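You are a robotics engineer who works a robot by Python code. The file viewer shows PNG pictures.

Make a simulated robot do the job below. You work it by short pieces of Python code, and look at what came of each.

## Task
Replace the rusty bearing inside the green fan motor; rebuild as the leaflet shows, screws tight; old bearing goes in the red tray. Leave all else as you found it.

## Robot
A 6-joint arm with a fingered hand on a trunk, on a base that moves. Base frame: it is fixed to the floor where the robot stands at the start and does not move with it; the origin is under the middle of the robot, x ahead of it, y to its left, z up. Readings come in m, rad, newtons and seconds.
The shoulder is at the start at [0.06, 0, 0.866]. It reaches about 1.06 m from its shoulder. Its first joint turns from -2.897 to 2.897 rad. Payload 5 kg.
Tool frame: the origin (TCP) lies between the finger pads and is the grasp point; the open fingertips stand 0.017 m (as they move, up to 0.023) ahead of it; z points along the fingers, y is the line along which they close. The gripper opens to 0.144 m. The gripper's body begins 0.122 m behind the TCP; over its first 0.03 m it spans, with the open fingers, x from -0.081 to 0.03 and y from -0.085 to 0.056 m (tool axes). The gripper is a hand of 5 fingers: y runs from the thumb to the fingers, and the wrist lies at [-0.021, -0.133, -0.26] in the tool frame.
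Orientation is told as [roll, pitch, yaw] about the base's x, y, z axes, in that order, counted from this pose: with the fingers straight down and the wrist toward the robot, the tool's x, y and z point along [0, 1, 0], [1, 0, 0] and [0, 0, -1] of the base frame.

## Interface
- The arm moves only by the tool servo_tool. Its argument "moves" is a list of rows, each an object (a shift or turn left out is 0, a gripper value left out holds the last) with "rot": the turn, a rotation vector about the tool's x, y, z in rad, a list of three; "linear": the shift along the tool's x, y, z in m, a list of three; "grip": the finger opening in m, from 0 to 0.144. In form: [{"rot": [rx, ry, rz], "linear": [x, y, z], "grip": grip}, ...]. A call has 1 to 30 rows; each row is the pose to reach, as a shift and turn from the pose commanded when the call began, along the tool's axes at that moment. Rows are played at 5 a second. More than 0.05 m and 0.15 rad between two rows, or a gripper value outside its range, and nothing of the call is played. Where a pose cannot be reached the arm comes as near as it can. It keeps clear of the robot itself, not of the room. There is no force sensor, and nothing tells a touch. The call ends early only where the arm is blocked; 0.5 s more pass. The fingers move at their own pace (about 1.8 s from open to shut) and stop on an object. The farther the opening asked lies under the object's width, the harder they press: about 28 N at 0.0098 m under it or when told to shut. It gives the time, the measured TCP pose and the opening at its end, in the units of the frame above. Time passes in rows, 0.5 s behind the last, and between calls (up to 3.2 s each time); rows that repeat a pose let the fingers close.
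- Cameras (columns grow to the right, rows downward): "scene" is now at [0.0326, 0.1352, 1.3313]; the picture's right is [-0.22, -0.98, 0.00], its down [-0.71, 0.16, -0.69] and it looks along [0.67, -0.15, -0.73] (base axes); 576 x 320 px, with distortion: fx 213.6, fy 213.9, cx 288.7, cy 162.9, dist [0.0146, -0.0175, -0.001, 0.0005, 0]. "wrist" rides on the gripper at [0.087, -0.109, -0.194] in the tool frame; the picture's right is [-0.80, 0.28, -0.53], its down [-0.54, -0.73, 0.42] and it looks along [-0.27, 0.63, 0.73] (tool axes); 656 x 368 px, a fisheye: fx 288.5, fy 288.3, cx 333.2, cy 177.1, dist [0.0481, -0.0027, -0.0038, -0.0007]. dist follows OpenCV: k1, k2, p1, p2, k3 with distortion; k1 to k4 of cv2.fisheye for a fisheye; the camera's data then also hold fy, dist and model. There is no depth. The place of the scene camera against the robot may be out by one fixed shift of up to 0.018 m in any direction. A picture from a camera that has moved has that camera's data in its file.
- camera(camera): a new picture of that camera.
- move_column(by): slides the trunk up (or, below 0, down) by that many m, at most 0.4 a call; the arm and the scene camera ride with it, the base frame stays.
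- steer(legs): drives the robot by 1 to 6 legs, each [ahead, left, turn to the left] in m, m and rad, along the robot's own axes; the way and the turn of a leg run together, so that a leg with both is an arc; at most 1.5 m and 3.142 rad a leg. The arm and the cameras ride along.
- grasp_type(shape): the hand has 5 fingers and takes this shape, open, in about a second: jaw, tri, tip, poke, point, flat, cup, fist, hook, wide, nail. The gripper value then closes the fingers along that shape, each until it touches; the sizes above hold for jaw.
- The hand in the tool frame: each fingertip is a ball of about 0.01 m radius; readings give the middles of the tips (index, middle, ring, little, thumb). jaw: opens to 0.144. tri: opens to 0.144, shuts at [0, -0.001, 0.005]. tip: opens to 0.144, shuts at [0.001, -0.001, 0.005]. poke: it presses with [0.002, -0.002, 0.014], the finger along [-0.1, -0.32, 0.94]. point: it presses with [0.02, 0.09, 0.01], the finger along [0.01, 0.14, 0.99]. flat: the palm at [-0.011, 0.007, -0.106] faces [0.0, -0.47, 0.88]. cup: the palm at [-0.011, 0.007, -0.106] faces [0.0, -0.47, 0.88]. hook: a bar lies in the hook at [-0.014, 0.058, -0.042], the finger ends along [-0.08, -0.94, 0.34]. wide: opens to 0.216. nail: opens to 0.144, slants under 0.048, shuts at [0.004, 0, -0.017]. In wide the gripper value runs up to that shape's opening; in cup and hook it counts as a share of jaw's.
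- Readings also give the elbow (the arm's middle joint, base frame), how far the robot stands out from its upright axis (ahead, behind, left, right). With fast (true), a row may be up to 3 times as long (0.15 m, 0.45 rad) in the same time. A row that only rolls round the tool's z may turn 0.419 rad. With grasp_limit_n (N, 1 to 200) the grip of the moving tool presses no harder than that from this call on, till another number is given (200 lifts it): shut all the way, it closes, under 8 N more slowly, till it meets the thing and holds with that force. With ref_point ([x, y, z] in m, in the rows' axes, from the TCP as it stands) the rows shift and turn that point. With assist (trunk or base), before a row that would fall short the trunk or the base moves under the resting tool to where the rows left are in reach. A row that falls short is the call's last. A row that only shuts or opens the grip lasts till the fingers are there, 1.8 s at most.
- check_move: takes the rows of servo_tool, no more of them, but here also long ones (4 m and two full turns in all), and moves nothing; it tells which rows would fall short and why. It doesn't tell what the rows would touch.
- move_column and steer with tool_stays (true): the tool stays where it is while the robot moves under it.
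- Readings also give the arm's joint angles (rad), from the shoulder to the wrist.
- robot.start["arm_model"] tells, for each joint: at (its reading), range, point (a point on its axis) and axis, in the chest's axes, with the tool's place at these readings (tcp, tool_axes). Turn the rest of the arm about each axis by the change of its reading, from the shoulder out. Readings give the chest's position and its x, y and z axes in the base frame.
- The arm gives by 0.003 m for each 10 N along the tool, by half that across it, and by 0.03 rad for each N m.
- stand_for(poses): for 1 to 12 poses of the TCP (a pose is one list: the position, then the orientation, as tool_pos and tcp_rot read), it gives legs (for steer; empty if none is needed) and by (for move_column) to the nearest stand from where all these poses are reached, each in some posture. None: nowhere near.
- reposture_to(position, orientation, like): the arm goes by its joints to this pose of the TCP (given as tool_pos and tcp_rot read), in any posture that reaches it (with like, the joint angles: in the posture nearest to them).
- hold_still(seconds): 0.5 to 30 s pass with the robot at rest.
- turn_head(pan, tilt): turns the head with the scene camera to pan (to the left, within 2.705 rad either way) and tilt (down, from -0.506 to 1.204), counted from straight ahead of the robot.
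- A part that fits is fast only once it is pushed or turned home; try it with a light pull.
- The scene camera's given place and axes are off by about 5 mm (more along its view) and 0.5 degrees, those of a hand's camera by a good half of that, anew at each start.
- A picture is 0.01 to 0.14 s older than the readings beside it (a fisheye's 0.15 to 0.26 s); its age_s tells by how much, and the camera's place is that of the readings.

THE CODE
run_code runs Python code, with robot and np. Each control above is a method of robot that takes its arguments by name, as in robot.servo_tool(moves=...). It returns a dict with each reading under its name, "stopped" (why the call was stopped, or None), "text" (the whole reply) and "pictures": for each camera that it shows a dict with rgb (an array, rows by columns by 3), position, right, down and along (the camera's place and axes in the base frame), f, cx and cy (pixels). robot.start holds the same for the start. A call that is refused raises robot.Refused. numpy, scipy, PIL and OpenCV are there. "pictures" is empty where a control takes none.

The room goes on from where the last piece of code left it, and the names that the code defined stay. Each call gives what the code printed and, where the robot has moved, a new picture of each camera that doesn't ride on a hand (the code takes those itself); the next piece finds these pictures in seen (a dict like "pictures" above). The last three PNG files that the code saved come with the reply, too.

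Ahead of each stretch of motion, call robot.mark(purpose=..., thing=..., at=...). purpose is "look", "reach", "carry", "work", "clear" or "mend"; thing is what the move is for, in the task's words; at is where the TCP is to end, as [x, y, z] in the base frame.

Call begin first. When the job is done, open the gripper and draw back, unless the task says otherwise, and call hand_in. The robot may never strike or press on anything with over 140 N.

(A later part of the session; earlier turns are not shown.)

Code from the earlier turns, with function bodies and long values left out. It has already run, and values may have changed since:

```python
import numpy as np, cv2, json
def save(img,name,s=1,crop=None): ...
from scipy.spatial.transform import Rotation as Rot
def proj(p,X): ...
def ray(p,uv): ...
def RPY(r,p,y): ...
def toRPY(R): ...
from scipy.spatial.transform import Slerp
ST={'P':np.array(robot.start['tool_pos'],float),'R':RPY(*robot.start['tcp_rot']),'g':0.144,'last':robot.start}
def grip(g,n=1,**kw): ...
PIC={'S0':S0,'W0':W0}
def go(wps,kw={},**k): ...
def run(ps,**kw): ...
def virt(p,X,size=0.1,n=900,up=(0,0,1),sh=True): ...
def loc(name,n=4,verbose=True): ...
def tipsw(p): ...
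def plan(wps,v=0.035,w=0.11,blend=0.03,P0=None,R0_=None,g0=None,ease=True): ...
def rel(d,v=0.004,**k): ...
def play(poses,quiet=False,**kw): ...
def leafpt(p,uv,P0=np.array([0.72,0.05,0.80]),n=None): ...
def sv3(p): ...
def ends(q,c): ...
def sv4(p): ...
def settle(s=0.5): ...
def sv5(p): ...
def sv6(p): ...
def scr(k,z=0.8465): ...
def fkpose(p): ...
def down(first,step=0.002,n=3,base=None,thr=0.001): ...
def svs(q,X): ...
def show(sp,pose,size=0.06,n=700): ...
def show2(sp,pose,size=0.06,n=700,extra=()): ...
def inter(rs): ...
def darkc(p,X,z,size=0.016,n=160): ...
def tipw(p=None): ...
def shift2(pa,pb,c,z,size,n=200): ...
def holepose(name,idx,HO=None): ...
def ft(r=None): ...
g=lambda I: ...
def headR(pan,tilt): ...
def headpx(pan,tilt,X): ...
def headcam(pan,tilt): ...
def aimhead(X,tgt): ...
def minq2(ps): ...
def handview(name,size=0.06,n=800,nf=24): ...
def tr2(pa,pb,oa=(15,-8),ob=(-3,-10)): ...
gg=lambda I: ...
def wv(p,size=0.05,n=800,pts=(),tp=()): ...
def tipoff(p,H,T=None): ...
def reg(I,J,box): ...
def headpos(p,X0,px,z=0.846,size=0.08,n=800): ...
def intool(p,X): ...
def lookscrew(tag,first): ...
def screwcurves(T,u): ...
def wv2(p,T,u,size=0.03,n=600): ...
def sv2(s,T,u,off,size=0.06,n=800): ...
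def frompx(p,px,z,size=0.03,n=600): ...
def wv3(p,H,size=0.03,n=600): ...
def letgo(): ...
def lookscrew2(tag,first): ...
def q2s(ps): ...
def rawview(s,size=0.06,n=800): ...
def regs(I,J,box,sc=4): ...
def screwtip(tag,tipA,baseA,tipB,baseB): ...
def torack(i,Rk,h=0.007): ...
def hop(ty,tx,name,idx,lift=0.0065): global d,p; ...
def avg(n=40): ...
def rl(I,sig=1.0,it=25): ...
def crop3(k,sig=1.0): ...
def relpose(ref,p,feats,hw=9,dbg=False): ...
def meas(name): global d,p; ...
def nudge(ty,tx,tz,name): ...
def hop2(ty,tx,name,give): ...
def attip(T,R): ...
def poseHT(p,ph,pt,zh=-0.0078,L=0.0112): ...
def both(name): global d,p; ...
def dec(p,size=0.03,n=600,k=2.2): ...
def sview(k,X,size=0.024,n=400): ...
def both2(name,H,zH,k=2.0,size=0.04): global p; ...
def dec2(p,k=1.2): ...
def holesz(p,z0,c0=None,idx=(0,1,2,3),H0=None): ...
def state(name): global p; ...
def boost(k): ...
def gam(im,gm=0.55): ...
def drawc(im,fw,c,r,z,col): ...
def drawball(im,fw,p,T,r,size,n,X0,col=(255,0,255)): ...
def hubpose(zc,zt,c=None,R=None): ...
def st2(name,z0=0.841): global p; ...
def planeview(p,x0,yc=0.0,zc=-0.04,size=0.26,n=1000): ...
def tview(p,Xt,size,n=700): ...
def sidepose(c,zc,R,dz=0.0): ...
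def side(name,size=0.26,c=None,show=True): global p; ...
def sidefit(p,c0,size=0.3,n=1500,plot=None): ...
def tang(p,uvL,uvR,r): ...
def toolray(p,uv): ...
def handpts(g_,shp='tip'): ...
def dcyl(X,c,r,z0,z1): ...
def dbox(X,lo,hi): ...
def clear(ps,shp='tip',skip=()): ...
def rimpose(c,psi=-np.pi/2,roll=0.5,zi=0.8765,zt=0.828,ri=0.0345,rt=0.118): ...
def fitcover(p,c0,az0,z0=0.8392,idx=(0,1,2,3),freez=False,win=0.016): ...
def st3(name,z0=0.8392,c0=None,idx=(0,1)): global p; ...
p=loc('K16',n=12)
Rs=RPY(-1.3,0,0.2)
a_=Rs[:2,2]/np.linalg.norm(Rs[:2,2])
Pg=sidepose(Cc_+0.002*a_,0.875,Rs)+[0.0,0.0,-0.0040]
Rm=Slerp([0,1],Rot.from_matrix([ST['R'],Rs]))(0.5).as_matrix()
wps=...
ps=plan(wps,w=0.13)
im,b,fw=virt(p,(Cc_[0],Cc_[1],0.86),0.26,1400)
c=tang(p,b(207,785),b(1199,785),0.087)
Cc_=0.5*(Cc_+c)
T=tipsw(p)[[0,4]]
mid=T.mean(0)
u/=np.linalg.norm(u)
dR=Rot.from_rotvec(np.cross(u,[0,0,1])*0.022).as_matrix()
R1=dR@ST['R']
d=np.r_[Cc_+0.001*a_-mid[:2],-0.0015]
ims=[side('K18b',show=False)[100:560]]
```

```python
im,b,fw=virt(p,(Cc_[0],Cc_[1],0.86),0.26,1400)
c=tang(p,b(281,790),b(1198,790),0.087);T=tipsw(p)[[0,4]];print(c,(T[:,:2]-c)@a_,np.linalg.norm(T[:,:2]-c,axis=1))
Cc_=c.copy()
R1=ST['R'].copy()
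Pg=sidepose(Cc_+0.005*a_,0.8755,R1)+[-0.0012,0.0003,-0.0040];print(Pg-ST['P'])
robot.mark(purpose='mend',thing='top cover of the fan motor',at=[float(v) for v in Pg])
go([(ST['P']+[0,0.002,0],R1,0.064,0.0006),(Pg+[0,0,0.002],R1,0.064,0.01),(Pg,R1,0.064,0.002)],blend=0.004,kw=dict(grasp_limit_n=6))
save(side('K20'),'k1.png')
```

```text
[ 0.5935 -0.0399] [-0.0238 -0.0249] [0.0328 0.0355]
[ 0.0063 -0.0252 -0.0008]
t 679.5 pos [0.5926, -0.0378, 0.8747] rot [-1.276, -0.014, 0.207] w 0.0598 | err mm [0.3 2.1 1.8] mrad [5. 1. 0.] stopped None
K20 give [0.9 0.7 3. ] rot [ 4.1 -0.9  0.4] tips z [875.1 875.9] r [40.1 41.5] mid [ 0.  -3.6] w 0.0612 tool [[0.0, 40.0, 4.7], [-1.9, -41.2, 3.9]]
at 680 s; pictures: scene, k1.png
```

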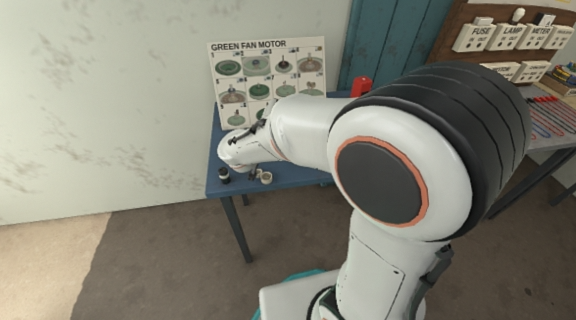

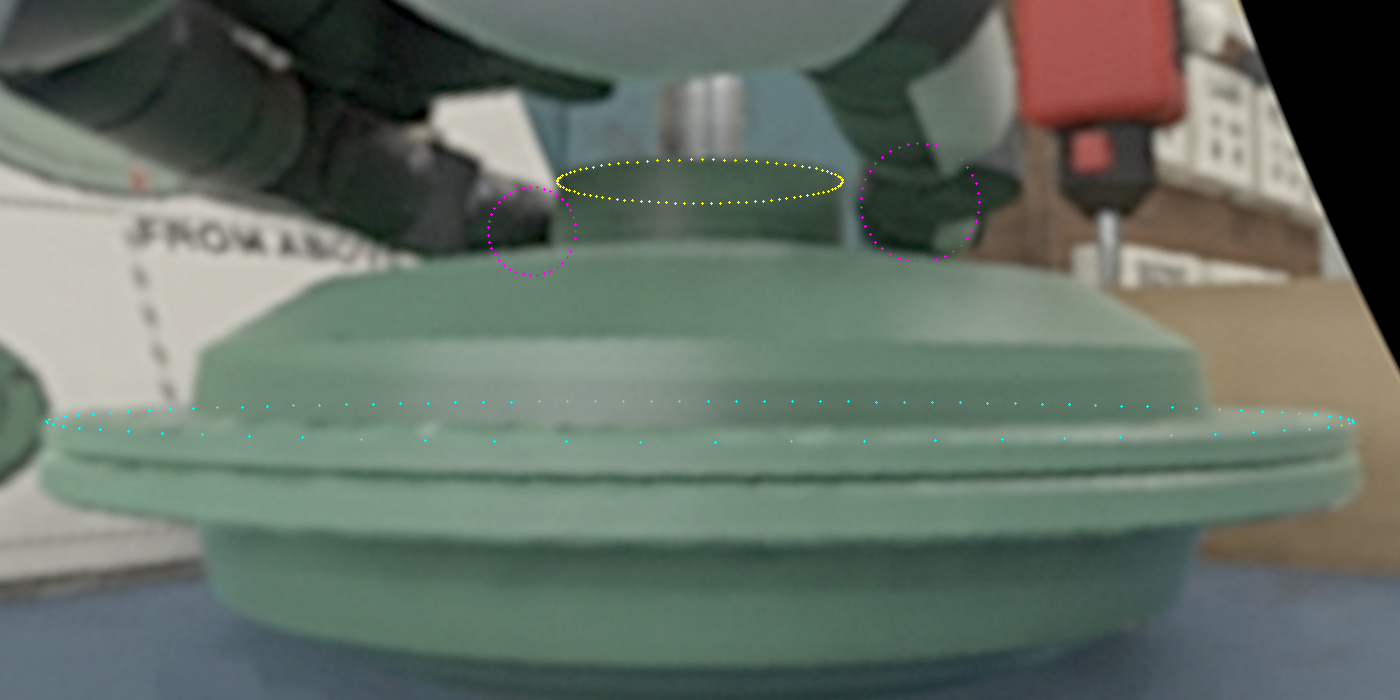

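```python
P1=ST['P']+np.r_[0.0025*a_,-0.0005]
play([(P1,R1,0.061),(P1,R1,0.061),(P1,R1,0.03),(P1,R1,0.03)],grasp_limit_n=6)
ims=[]
for i in range(4):
    ims.append(side('K21_%d'%i,show=False)[100:540])
save(np.vstack(ims),'k1.png')
```

```text
t 681.5 pos [0.5922, -0.0412, 0.8766] rot [-1.276, -0.016, 0.207] w 0.0483 | err mm [-0.6  1.1  4.2] mrad [ 5. -1.  0.] stopped None
K21_0 give [0.4 0.3 4.3] rot [ 2.  -4.5 -2.9] tips z [876.  877.1] r [32.8 35.9] mid [-0.3 -7.2] w 0.0475 tool [[-0.4, 32.5, 6.0], [-2.1, -34.7, 3.6]]
K21_1 give [0.4 0.3 4.3] rot [ 1.7 -3.4 -2.5] tips z [876.  877.1] r [32.7 36. ] mid [-0.4 -7.1] w 0.0467 tool [[-0.4, 32.5, 6.0], [-2.1, -34.7, 3.6]]
K21_2 give [0.4 0.3 4.3] rot [ 1.8 -3.3 -2.6] tips z [876.  877.1] r [32.7 35.9] mid [-0.4 -7.1] w 0.0467 tool [[-0.4, 32.5, 6.0], [-2.1, -34.7, 3.6]]
K21_3 give [0.4 0.3 4.3] rot [ 1.9 -3.3 -2.6] tips z [876.  877.1] r [32.7 36. ] mid [-0.4 -7.1] w 0.0467 tool [[-0.4, 32.5, 6.0], [-2.1, -34.7, 3.6]]
at 684 s; pictures: scene, k1.png
```

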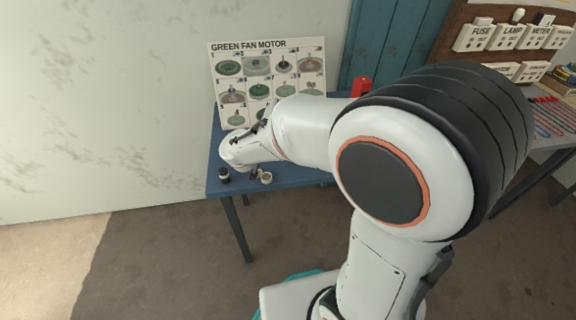

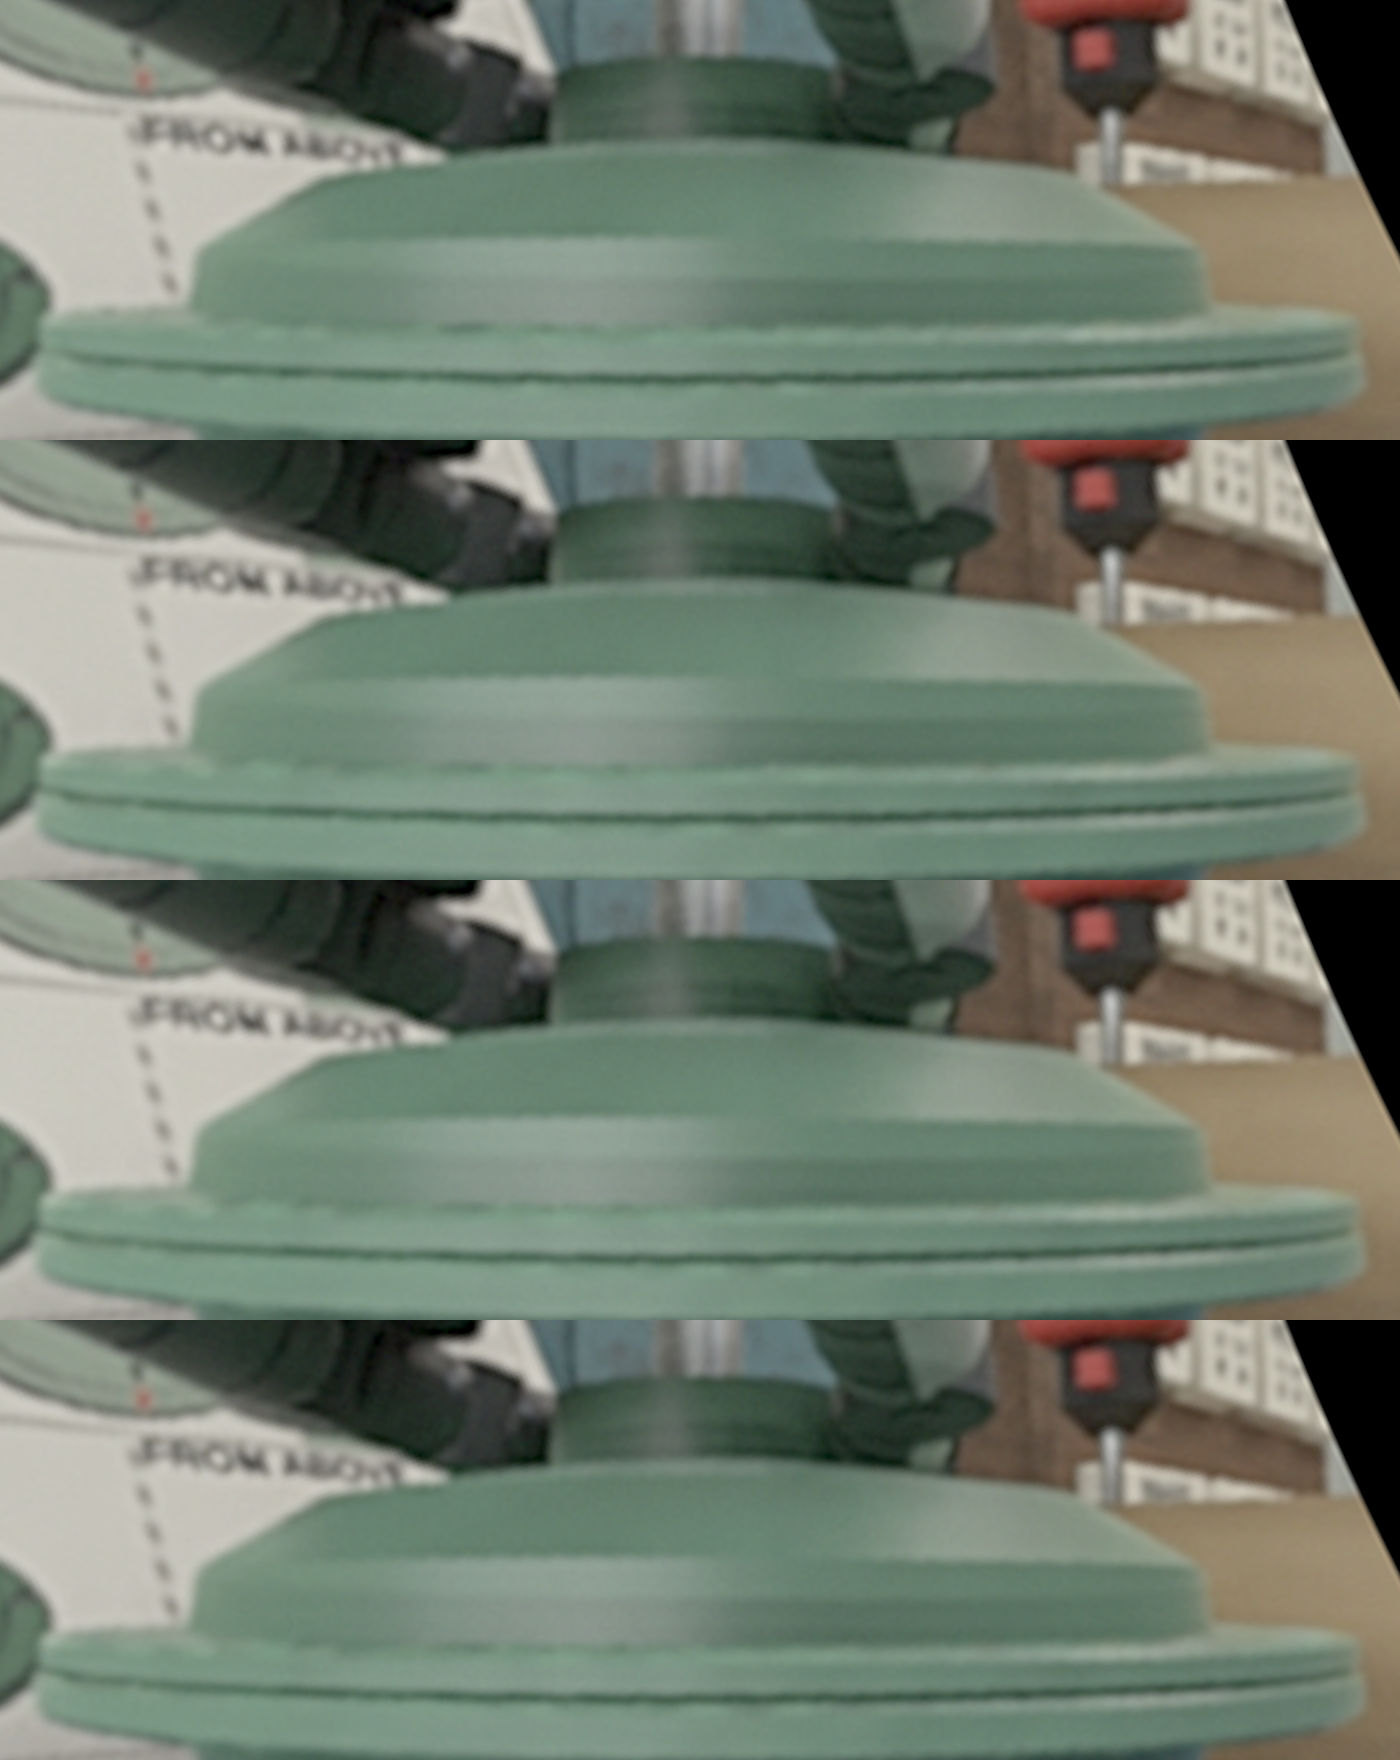

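```python
robot.mark(purpose='carry',thing='top cover of the fan motor',at=[float(v) for v in ST['P']+[0,0,0.003]])
rel([0,0,0.003],v=0.0015)
ims=[ims[-1],side('K22',show=False)[100:540],side('K22b',show=False)[100:540]]
save(np.vstack(ims),'k1.png')
```

```text
t 684.8 pos [0.5926, -0.0419, 0.8781] rot [-1.278, -0.015, 0.204] w 0.0438 | err mm [-0.2  0.4  2.7] mrad [ 3. -1. -3.] stopped None
K22 give [0.3 1.1 3.1] rot [ 3.9 -2.2 -1.7] tips z [877.6 877.9] r [29.  32.8] mid [-0.8 -5.8] w 0.043 tool [[0.1, 29.1, 4.6], [-1.2, -31.7, 4.1]]
K22b give [0.3 1.1 3.1] rot [ 3.9 -2.3 -1.7] tips z [877.6 878. ] r [29.  32.8] mid [-0.8 -5.8] w 0.043 tool [[0.1, 29.1, 4.6], [-1.2, -31.7, 4.1]]
at 686 s; pictures: scene, k1.png
```

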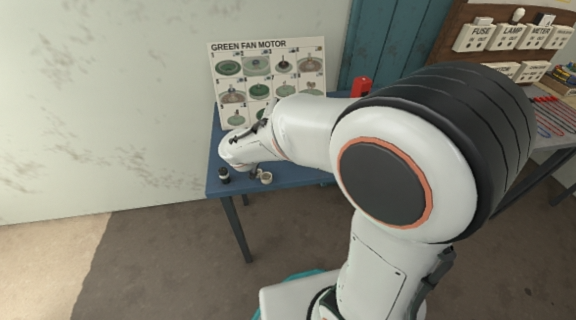

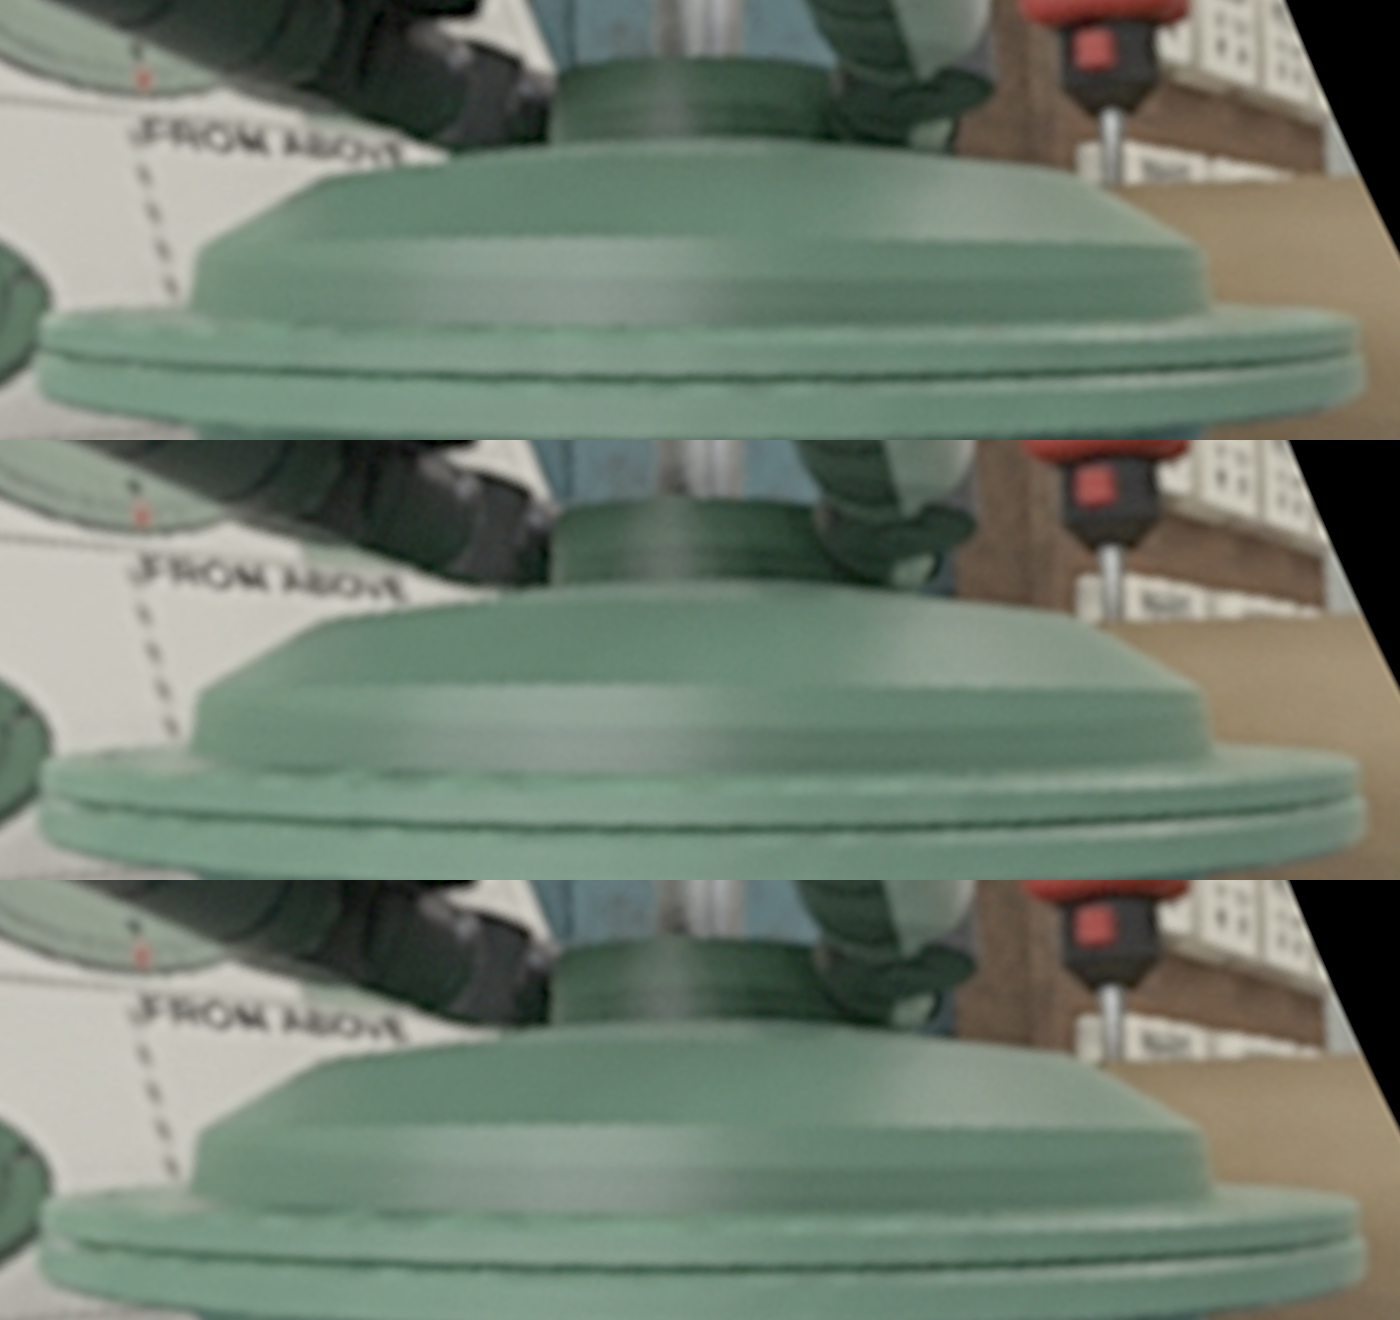

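```python
grip(0.03,n=1,grasp_limit_n=10)
ims=[ims[-1],side('K23',show=False)[100:540]]
g0=p['tips'][0,1]-p['tips'][4,1]
if g0>0.057:
    rel([0,0,0.002],v=0.001)
    ims.append(side('K24',show=False)[100:540])
save(np.vstack(ims),'k1.png')
```

```text
t 686.4 pos [0.5926, -0.0418, 0.878] rot [-1.278, -0.015, 0.204] w 0.0409 | err mm [-0.2  0.5  2.6] mrad [ 3. -1. -3.] stopped None
K23 give [0.2 1.2 3. ] rot [ 3.6 -1.5 -1.7] tips z [877.4 877.8] r [28.9 32.9] mid [-0.9 -5.7] w 0.0394 tool [[0.1, 29.1, 4.6], [-1.2, -31.7, 4.1]]
t 688.1 pos [0.5926, -0.0429, 0.8798] rot [-1.278, -0.017, 0.206] w 0.0383 | err mm [-0.2 -0.6  2.4] mrad [ 4. -3. -1.] stopped None
K24 give [0.2 0.7 3.3] rot [ 4.4 -5.2 -0.2] tips z [878.9 880.2] r [28.3 32.4] mid [-0.8 -6.8] w 0.0378 tool [[0.6, 28.2, 6.0], [-1.4, -31.0, 4.1]]
at 689 s; pictures: scene, k1.png
```

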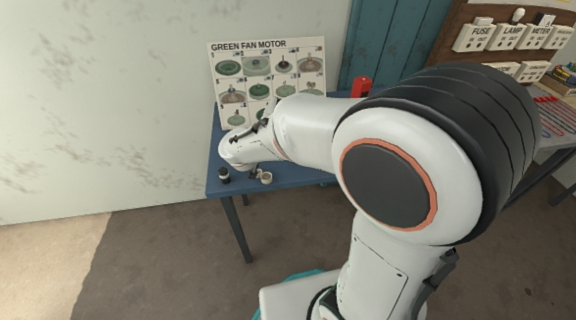

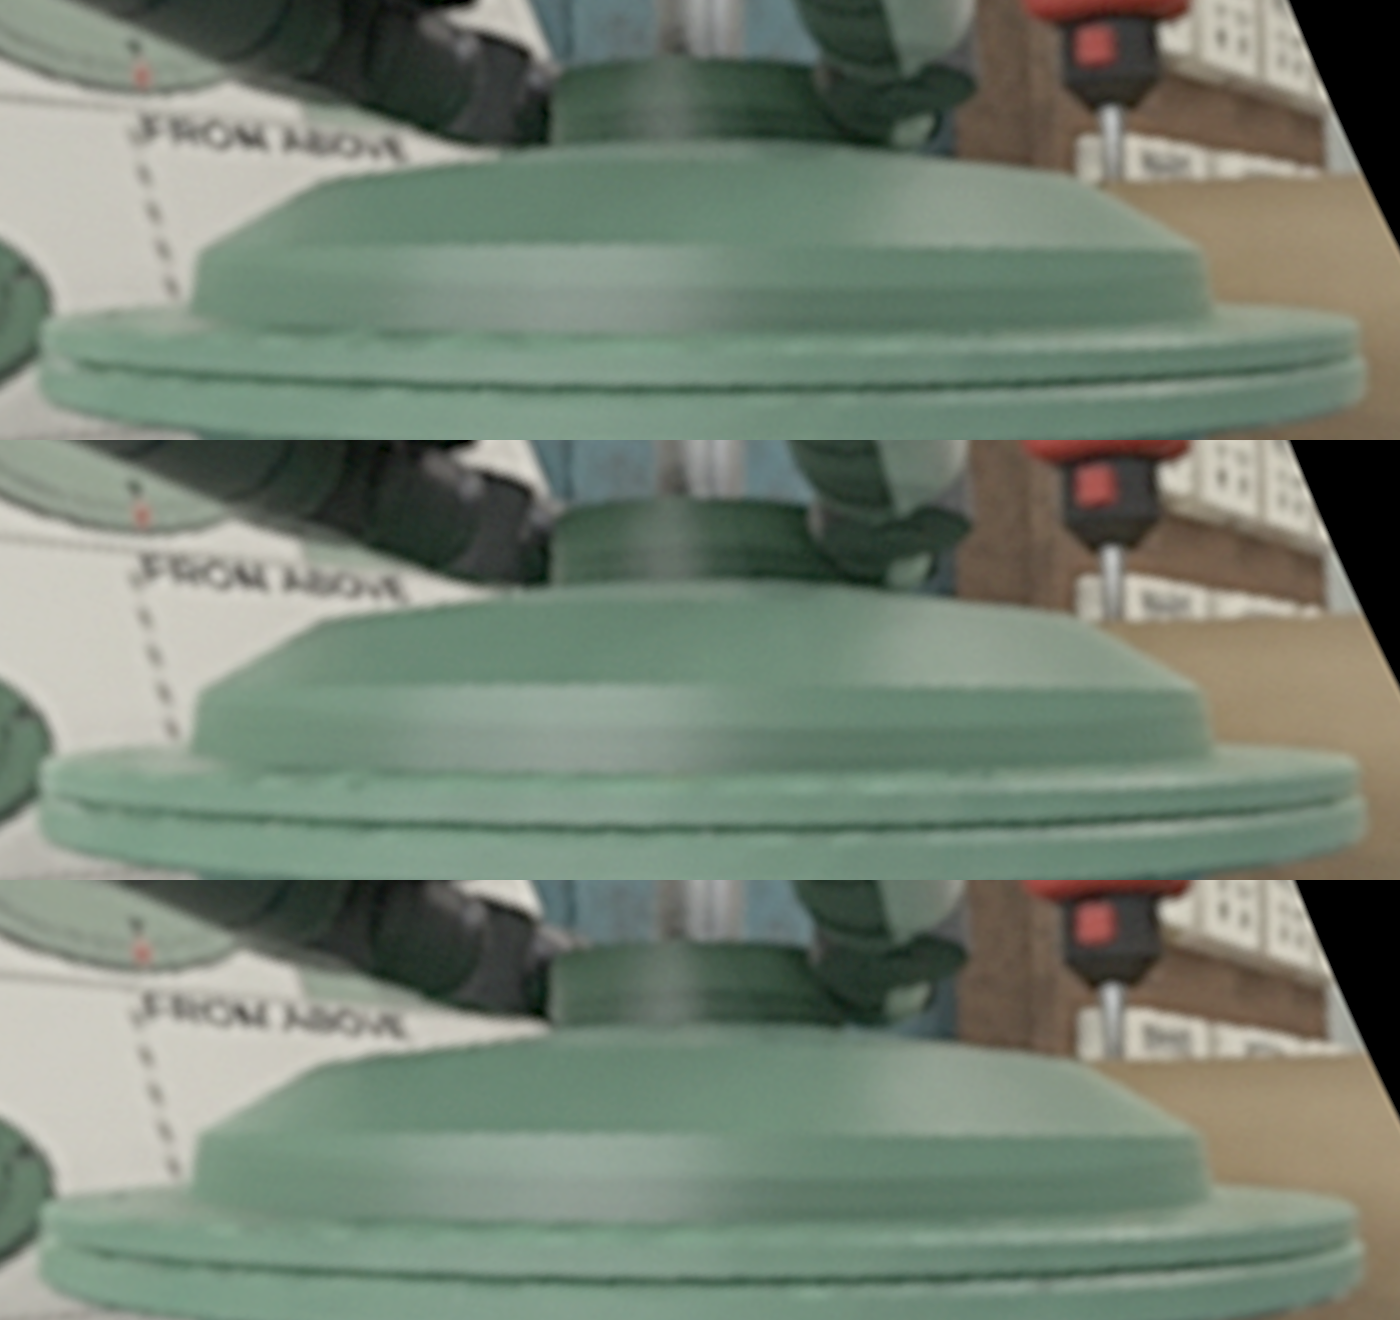

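```python
def unwrap(p,c,az0,az1,z=0.8405,r0=0.085,r1=0.110,n=1400,m=70):
    A,Rr=np.meshgrid(np.radians(np.linspace(az0,az1,n)),np.linspace(r0,r1,m))
    X=np.stack([c[0]+Rr*np.cos(A),c[1]+Rr*np.sin(A),np.full_like(A,z)],-1).reshape(-1,3)
    uv=proj(p,X).reshape(m,n,2).astype(np.float32);return cv2.remap(p['rgb'],uv[...,0],uv[...,1],cv2.INTER_CUBIC)
def rimstrip(p,c,az0,az1,z0=0.846,z1=0.832,r=0.097,n=1400,m=100):
    A,Z=np.meshgrid(np.radians(np.linspace(az0,az1,n)),np.linspace(z0,z1,m))
    X=np.stack([c[0]+r*np.cos(A),c[1]+r*np.sin(A),Z],-1).reshape(-1,3)
    uv=proj(p,X).reshape(m,n,2).astype(np.float32);im=cv2.remap(p['rgb'],uv[...,0],uv[...,1],cv2.INTER_CUBIC).astype(float)
    im=np.clip((im-im.mean((0,1)))*3+128,0,255).astype(np.uint8);return np.ascontiguousarray(im)
rows=[]
for k,c in (('K6',(0.5549,0.019)),('K7',(0.5546,0.0191)),('K8',(0.5654,-0.0108)),('K9',(0.5634,-0.0102)),('K11',(0.5622,-0.0047)),('K17',(0.5873,-0.0204)),('K18',(0.5873,-0.0204)),('K19_0',(0.5935,-0.0399)),('K20',Cc_),('K21_3',Cc_),('K22b',Cc_),('K23',Cc_),('K24',Cc_)):
    im=rimstrip(PIC[k],c,60,200);cv2.putText(im,k,(5,15),0,0.5,(255,0,0),1)
    for a in range(60,201,10): cv2.putText(im,str(a),((a-60)*10-12,97),0,0.35,(255,255,0),1)
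    rows.append(im)
save(np.vstack(rows),'k1.png')
```

```text
at 689 s; pictures: k1.png
```

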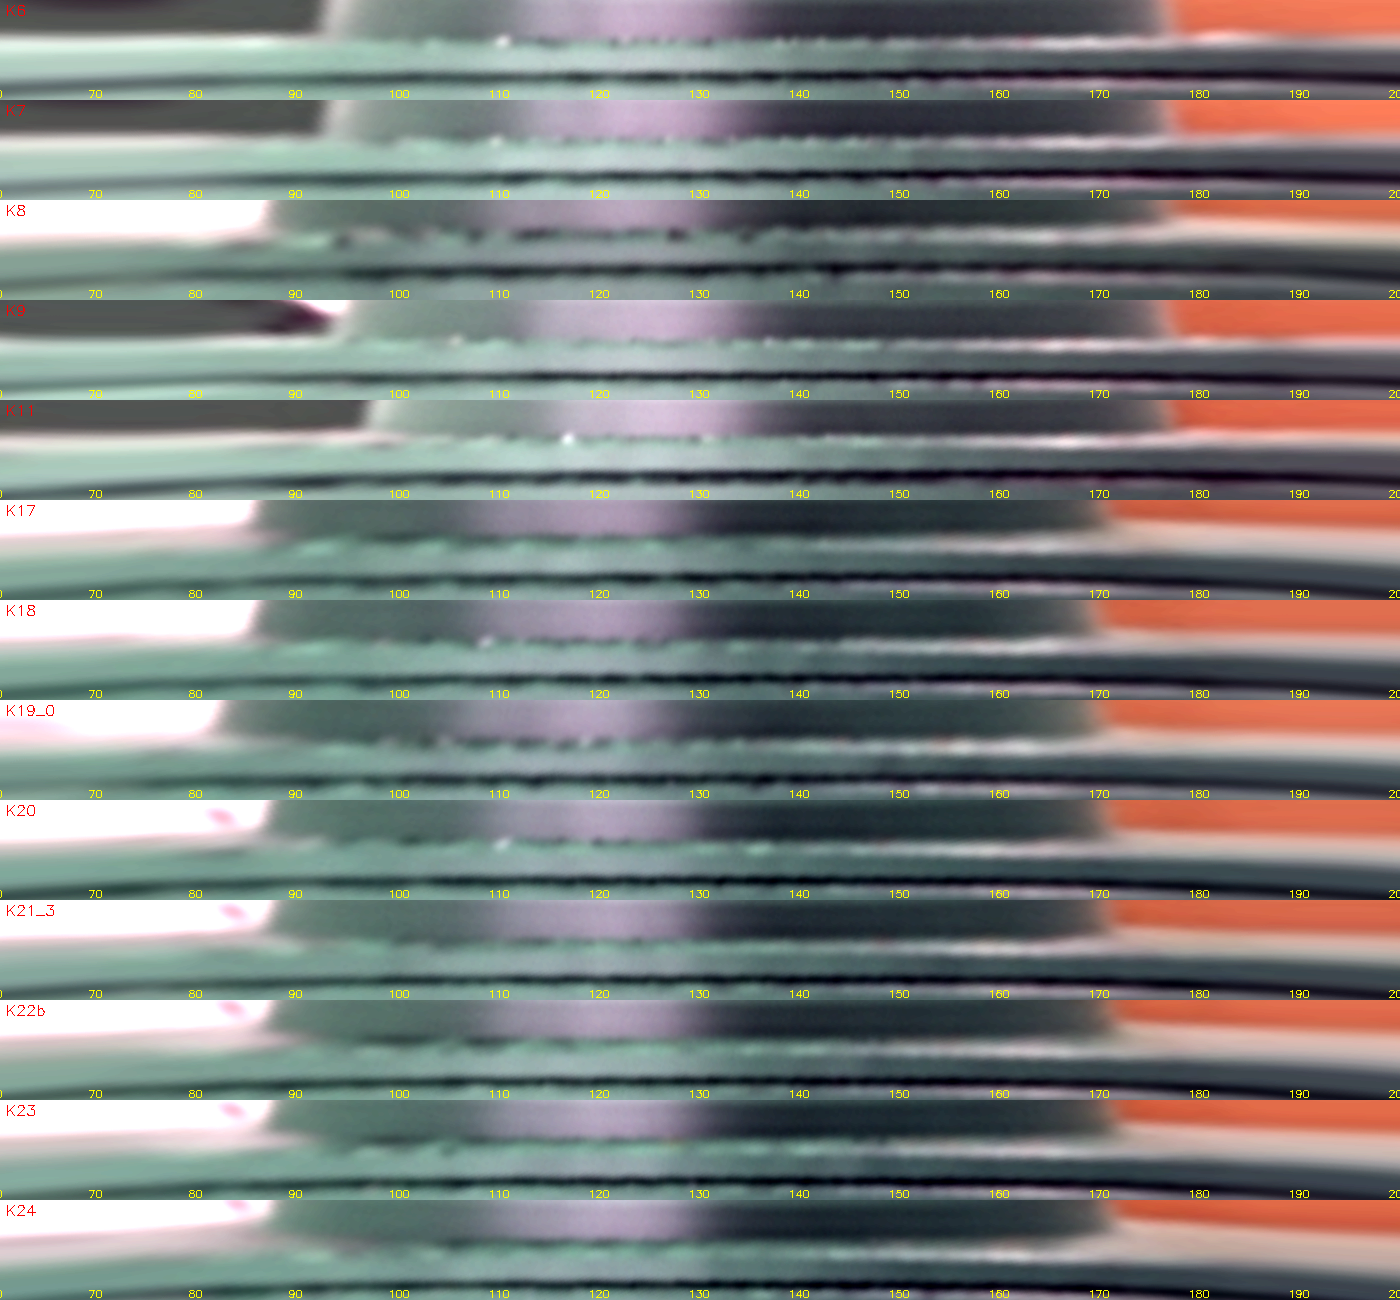

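```python
def edge(im,y,x0,x1):
    r=im[y-8:y+8,x0:x1].astype(float).mean(0);d=np.linalg.norm(np.diff(cv2.GaussianBlur(r[None],(0,0),2)[0],axis=0),axis=1);w=np.clip(d-0.5*d.max(),0,None)
    return x0+0.5+(w*np.arange(len(w))).sum()/w.sum()
def wallc(p,c,dz=0.0):
    size=0.26;im,b,fw=virt(p,(c[0],c[1],0.86),size,1400,sh=False)
    v=np.r_[c,0]-p['position'];v[2]=0;D=np.linalg.norm(v);v/=D;n_=np.array([-v[1],v[0],0]);s=0.087/D;out=[]
    for sg in (1,-1):
        X=np.r_[c,0.8465+dz]+0.087*(sg*n_*np.sqrt(1-s*s)-v*s);q=fw(X)[0];y=int(q[1]);x=edge(im,y,int(q[0])-30,int(q[0])+30);out.append(b(x,y))
    return tang(p,out[0],out[1],0.087)
def depth(p,dz=0.0):
    c=wallc(p,Cc_,dz);T=tipsw(p)[[0,4]];print('   cover',np.round((c-Cc_)*1000,1),'depth',np.round((T[:,:2]-c)@a_*1000,1))
for k in ('K20','K21_3','K22b','K23','K24'): depth(PIC[k])
robot.mark(purpose='mend',thing='top cover of the fan motor',at=[float(v) for v in ST['P']+[0,0,-0.002]])
rel([0,0,-0.002],v=0.001)
grip(0.03,n=1,grasp_limit_n=18)
ims=[side('K25',show=False)[100:540]];depth(p)
if p['tips'][0,1]-p['tips'][4,1]>0.055:
    grip(0.03,n=1,grasp_limit_n=200)
    ims+=[side('K26',show=False)[100:540]];depth(p)
    ims+=[side('K26b',show=False)[100:540]];depth(p)
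save(np.vstack(ims),'k1.png')
```

```text
cover [ 1.2 -1.1] depth [2.1 2.4]
   cover [ 1.  -0.6] depth [6.8 5.3]
   cover [ 0.6 -0.5] depth [4.8 5. ]
   cover [ 0.6 -0.5] depth [4.7 4.9]
   cover [ 0.8 -0.6] depth [6.2 5.3]
t 689.4 pos [0.5915, -0.0414, 0.8775] rot [-1.278, -0.019, 0.206] w 0.0377 | err mm [-1.3  0.9  2.1] mrad [ 4. -5. -1.] stopped None
t 689.9 pos [0.5915, -0.0417, 0.8773] rot [-1.277, -0.019, 0.207] w 0.0371 | err mm [-1.3  0.6  1.9] mrad [ 5. -5.  0.] stopped None
K25 give [0.  0.6 3.8] rot [ 4.6 -4.5  0.5] tips z [878.9 879.5] r [28. 31.] mid [-0.3 -7.2] w 0.0364 tool [[-1.1, 27.8, 6.4], [-2.1, -29.4, 3.9]]
   cover [ 0.8 -0.6] depth [7.1 5.4]
t 691.1 pos [0.5928, -0.0397, 0.881] rot [-1.277, -0.02, 0.206] w 0.0367 | err mm [-0.   2.6  5.6] mrad [ 5. -6. -1.] stopped None
K26 give [0.5 2.  4.5] rot [ 5.1 -6.  -0.7] tips z [878.7 880.9] r [29.1 30.3] mid [ 0.5 -5.8] w 0.0363 tool [[0.1, 28.7, 6.1], [-3.0, -29.5, 4.5]]
   cover [0.8 1.2] depth [6.9 6.7]
K26b give [0.2 2.1 4.7] rot [ 3.2 -6.8 -0. ] tips z [878.9 880. ] r [28.8 31. ] mid [-0.2 -5.3] w 0.0364 tool [[0.1, 28.7, 6.1], [-1.7, -30.1, 3.9]]
   cover [0.7 1.5] depth [7.1 5.9]
at 692 s; pictures: scene, k1.png
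```

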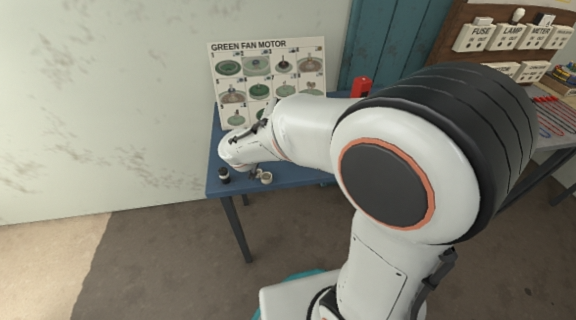

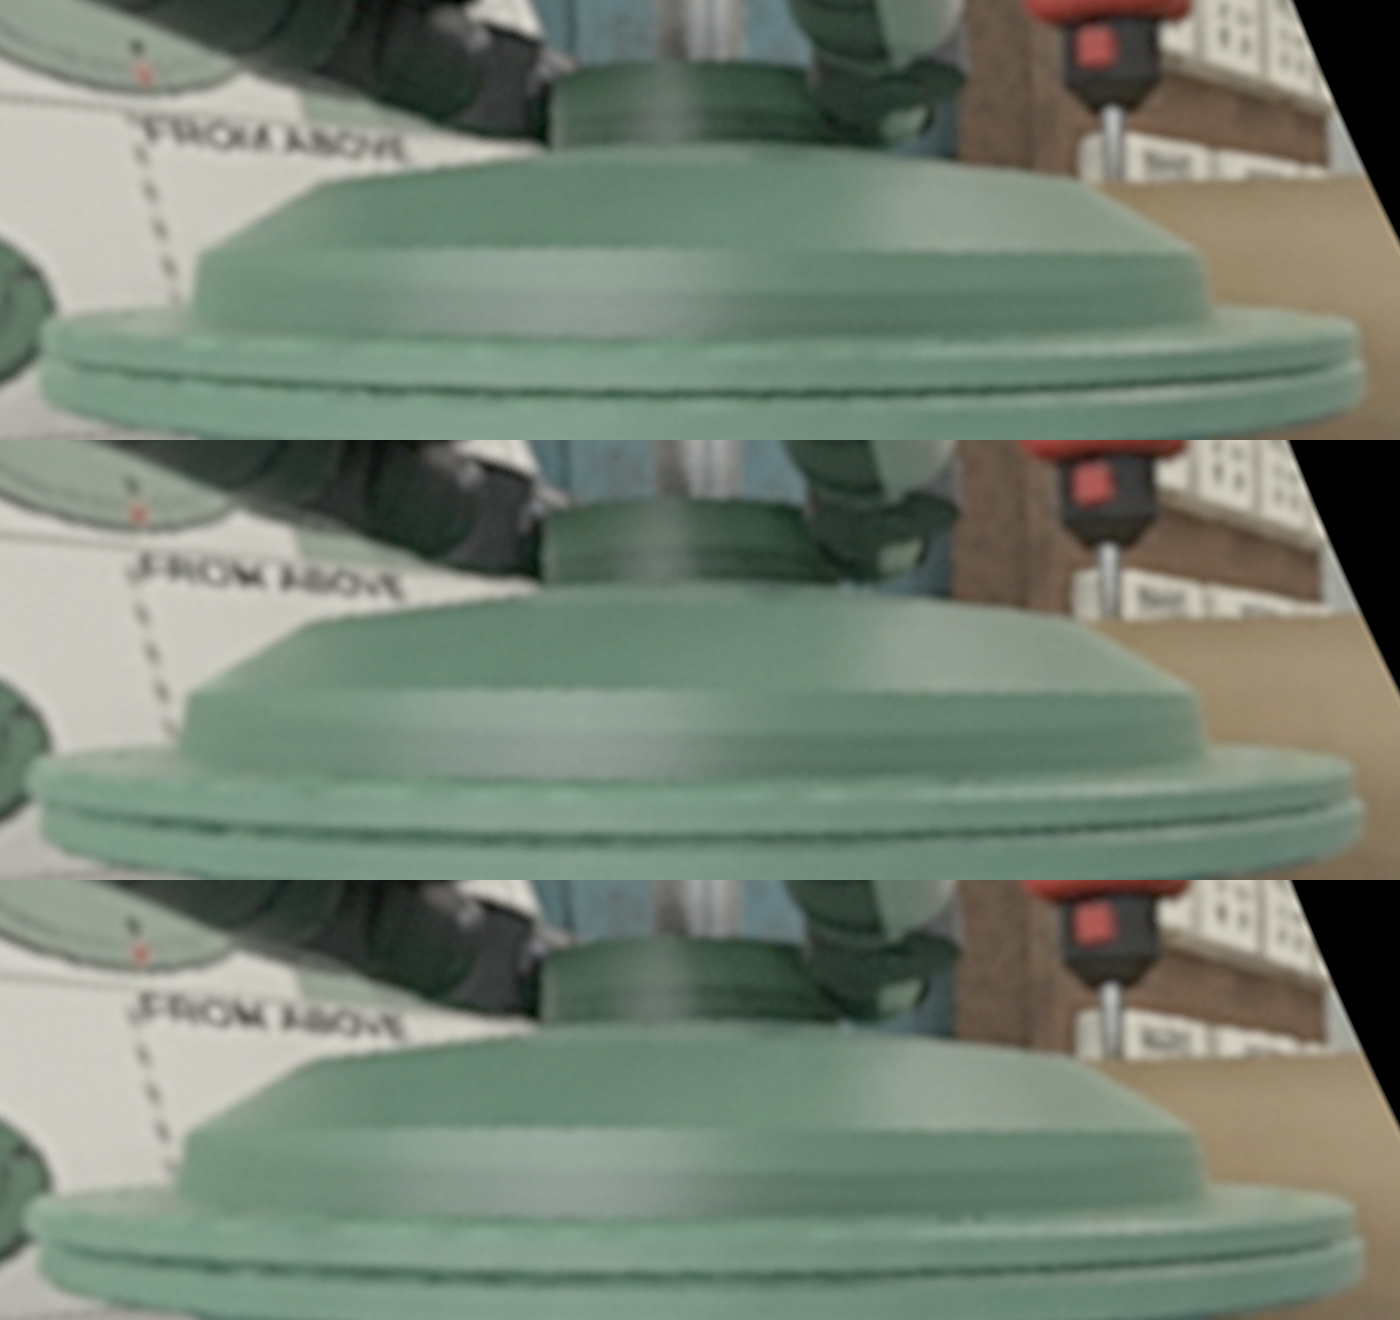

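```python
robot.mark(purpose='carry',thing='top cover of the fan motor',at=[float(v) for v in ST['P']+[0,0,0.004]])
rel([0,0,0.004],v=0.002)
ims=[ims[-1],side('K27',show=False)[100:540]];depth(p)
ims+=[side('K27b',show=False)[100:540]];depth(p)
save(np.vstack(ims),'k1.png')
```

```text
t 693.3 pos [0.5921, -0.0385, 0.8918] rot [-1.27, -0.026, 0.202] w 0.0323 | err mm [-0.7  3.8 12.4] mrad [ 13. -10.  -4.] stopped None
K27 give [ 0.2  1.6 12.2] rot [ -1.8 -20.3   1. ] tips z [889.7 892. ] r [11.4 17. ] mid [-2.3 -3.3] w 0.0214 tool [[1.6, 11.6, 2.9], [-1.3, -16.1, 1.5]]
   cover [0.8 0.7] depth [3.4 3.1]
K27b give [-0.1  2.  12.2] rot [ -3.2 -20.1   1.3] tips z [889.5 892.4] r [10.9 18.2] mid [-2.7 -4.5] w 0.0186 tool [[1.7, 11.3, 3.2], [-2.5, -16.7, 4.1]]
   cover [1.  0.5] depth [3.1 5.3]
at 695 s; pictures: scene, k1.png
```

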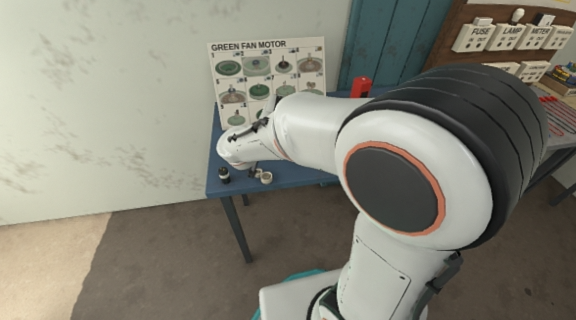

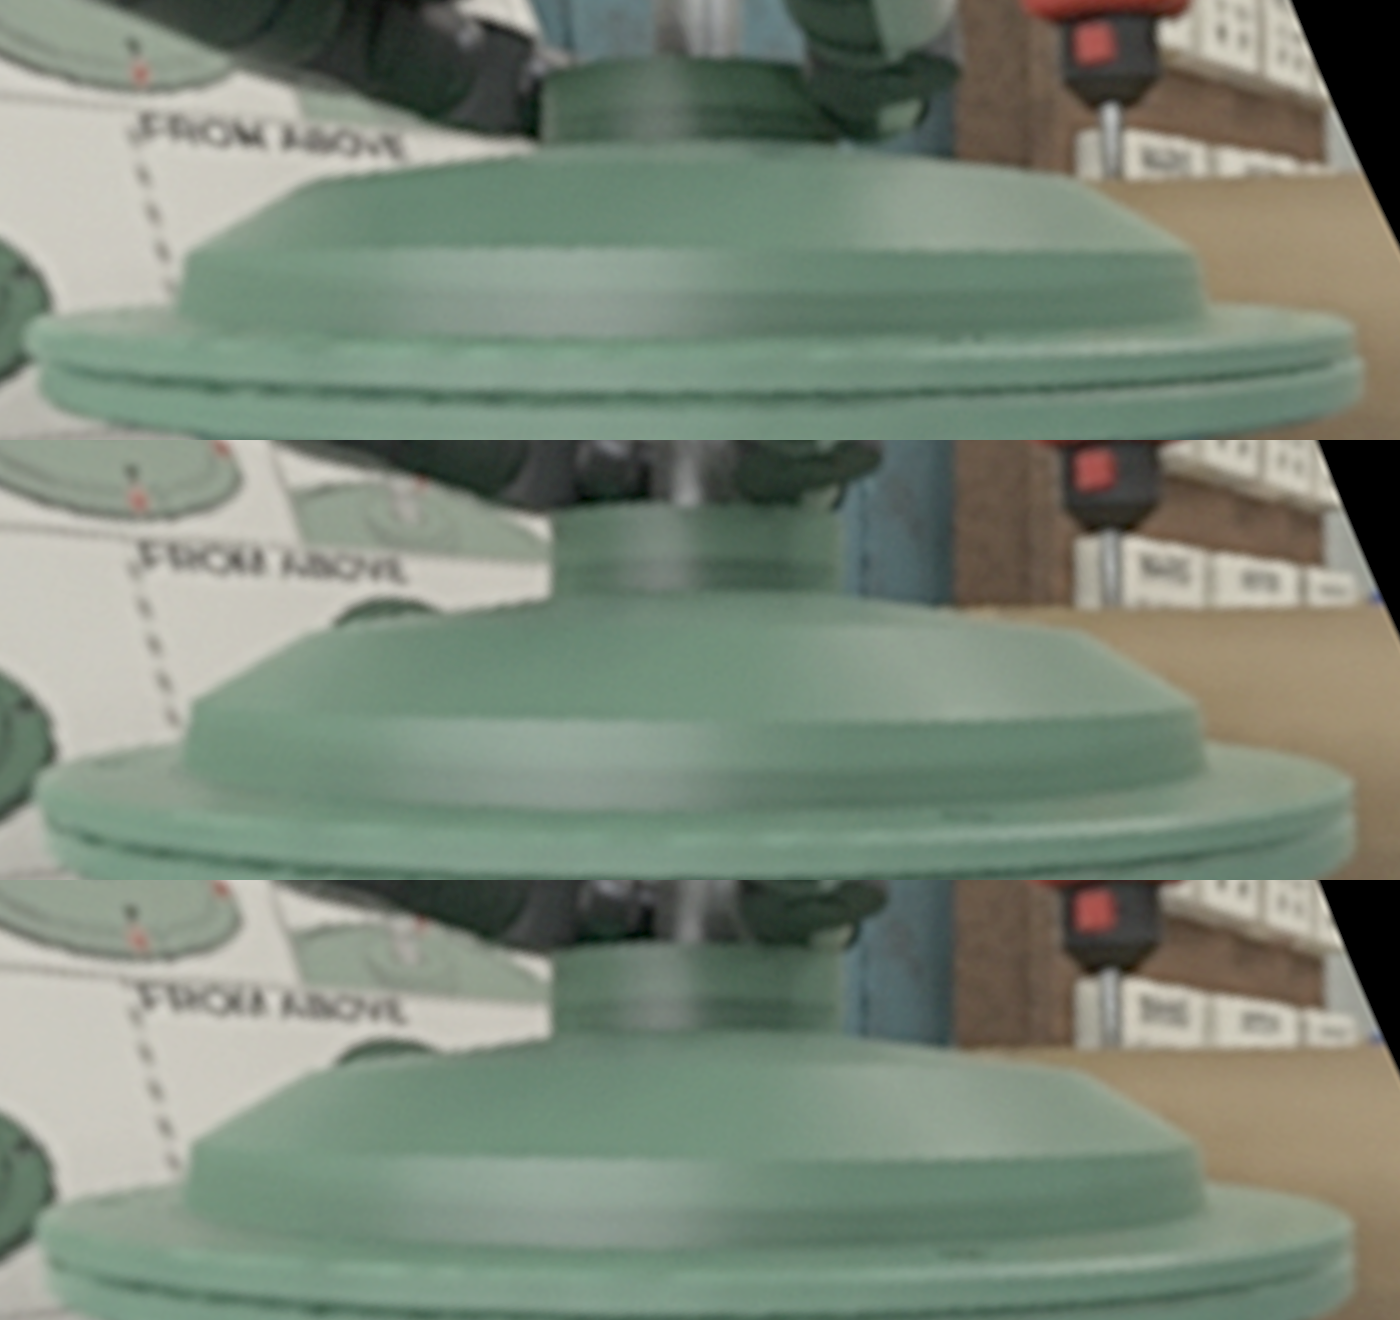

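```python
Cc_=Cc_+[0.0008,0.0]
for k,xy in (('K27b',(962,1254-880+100+400)),):
    im,b,fw=virt(PIC[k],(Cc_[0]-0.0008,Cc_[1],0.86),0.26,1400);d=ray(PIC[k],b(*xy))[0];o=PIC[k]['position']
    oc=o[:2]-Cc_;A=d[:2]@d[:2];B=oc@d[:2];t=(-B-np.sqrt(B*B-A*(oc@oc-0.097**2)))/A;X=o+t*d;print(X,np.degrees(np.arctan2(X[1]-Cc_[1],X[0]-Cc_[0])))
print(Cc_,ST['P'],toRPY(ST['R']))
```

```text
[0.513  0.0129 0.8393] 147.00304555331465
[ 0.5943 -0.0399] [ 0.5928 -0.0423  0.8794] [-1.281  -0.0135  0.2067]
at 695 s; pictures: none, as the robot has not moved
```

```python
AZ=np.radians(57.0)
def rimpose2(c,azt,roll=0.58,zi=0.879,zt=0.831,ri=0.0314,rt=0.116,lat=0.0023):
    P,R,L=rimpose(c,azt-np.pi,roll,zi,zt,ri,rt);return P+lat*np.array([np.sin(azt),-np.cos(azt),0]),R,L
Pb,Rb,Lb=rimpose2(Cc_,AZ+np.pi/4);print(Pb,toRPY(Rb),Lb)
Rm=Slerp([0,1],Rot.from_matrix([ST['R'],Rb]))(0.45).as_matrix()
wps=[(ST['P']+[0,0.002,0.014],ST['R'],0.04,0.003),(ST['P']+[0,0.012,0.05],ST['R'],0.06),(np.r_[Cc_+[-0.012,0.055],1.0],Rm,0.1),(Pb+[0,0,0.11],Rb,0.144),(Pb+[0,0,0.045],Rb,0.144,0.02)]
ps=plan(wps,w=0.13);clear(ps[7:]);print(minq2(ps),len(ps))
robot.mark(purpose='mend',thing='top cover of the fan motor',at=[float(v) for v in Pb])
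run(ps)
settle();p=loc('K28');T=tipsw(p);print(T[[0,4]])
x,res=fitcover(p,Cc_,AZ,z0=0.8405,idx=(0,1),win=0.012);print(x,np.degrees(x[2]),res)
save(gam(p['rgb'],0.7),'k1.png',2)
```

```text
[0.5851 0.0019 0.8581] [ 0.5822 -0.3248 -1.3683] 0.15501857953161616
shaft 5 mm@19 [7, 65, -48]; dome 28 mm@19 [0, -82, 4]; flange 25 mm@19 [0, -82, 4]; leaf 35 mm@5 [-21, -133, -260]
-0.19744988722490298 27
t 700.2 pos [0.5859, 0.0028, 0.9054] rot [0.589, -0.325, -1.373] w 0.1401 | err mm [0.8 0.9 2.3] mrad [ 1. -6. -3.] stopped None
K28 63 pose [0.5861 0.0037 0.9041] [ 0.5859 -0.3264 -1.3709] vs cmd [1.  1.9 1. ] [-0.8 -3.8 -1.4]
[[ 0.6049 -0.0688  0.9253]
 [ 0.5722  0.0802  0.8756]]
[ 0.5919 -0.0368  0.9888  0.8405] 56.655073350305564 [ 0.  0. -0. -0.  0.]
at 701 s; pictures: scene, k1.png
```

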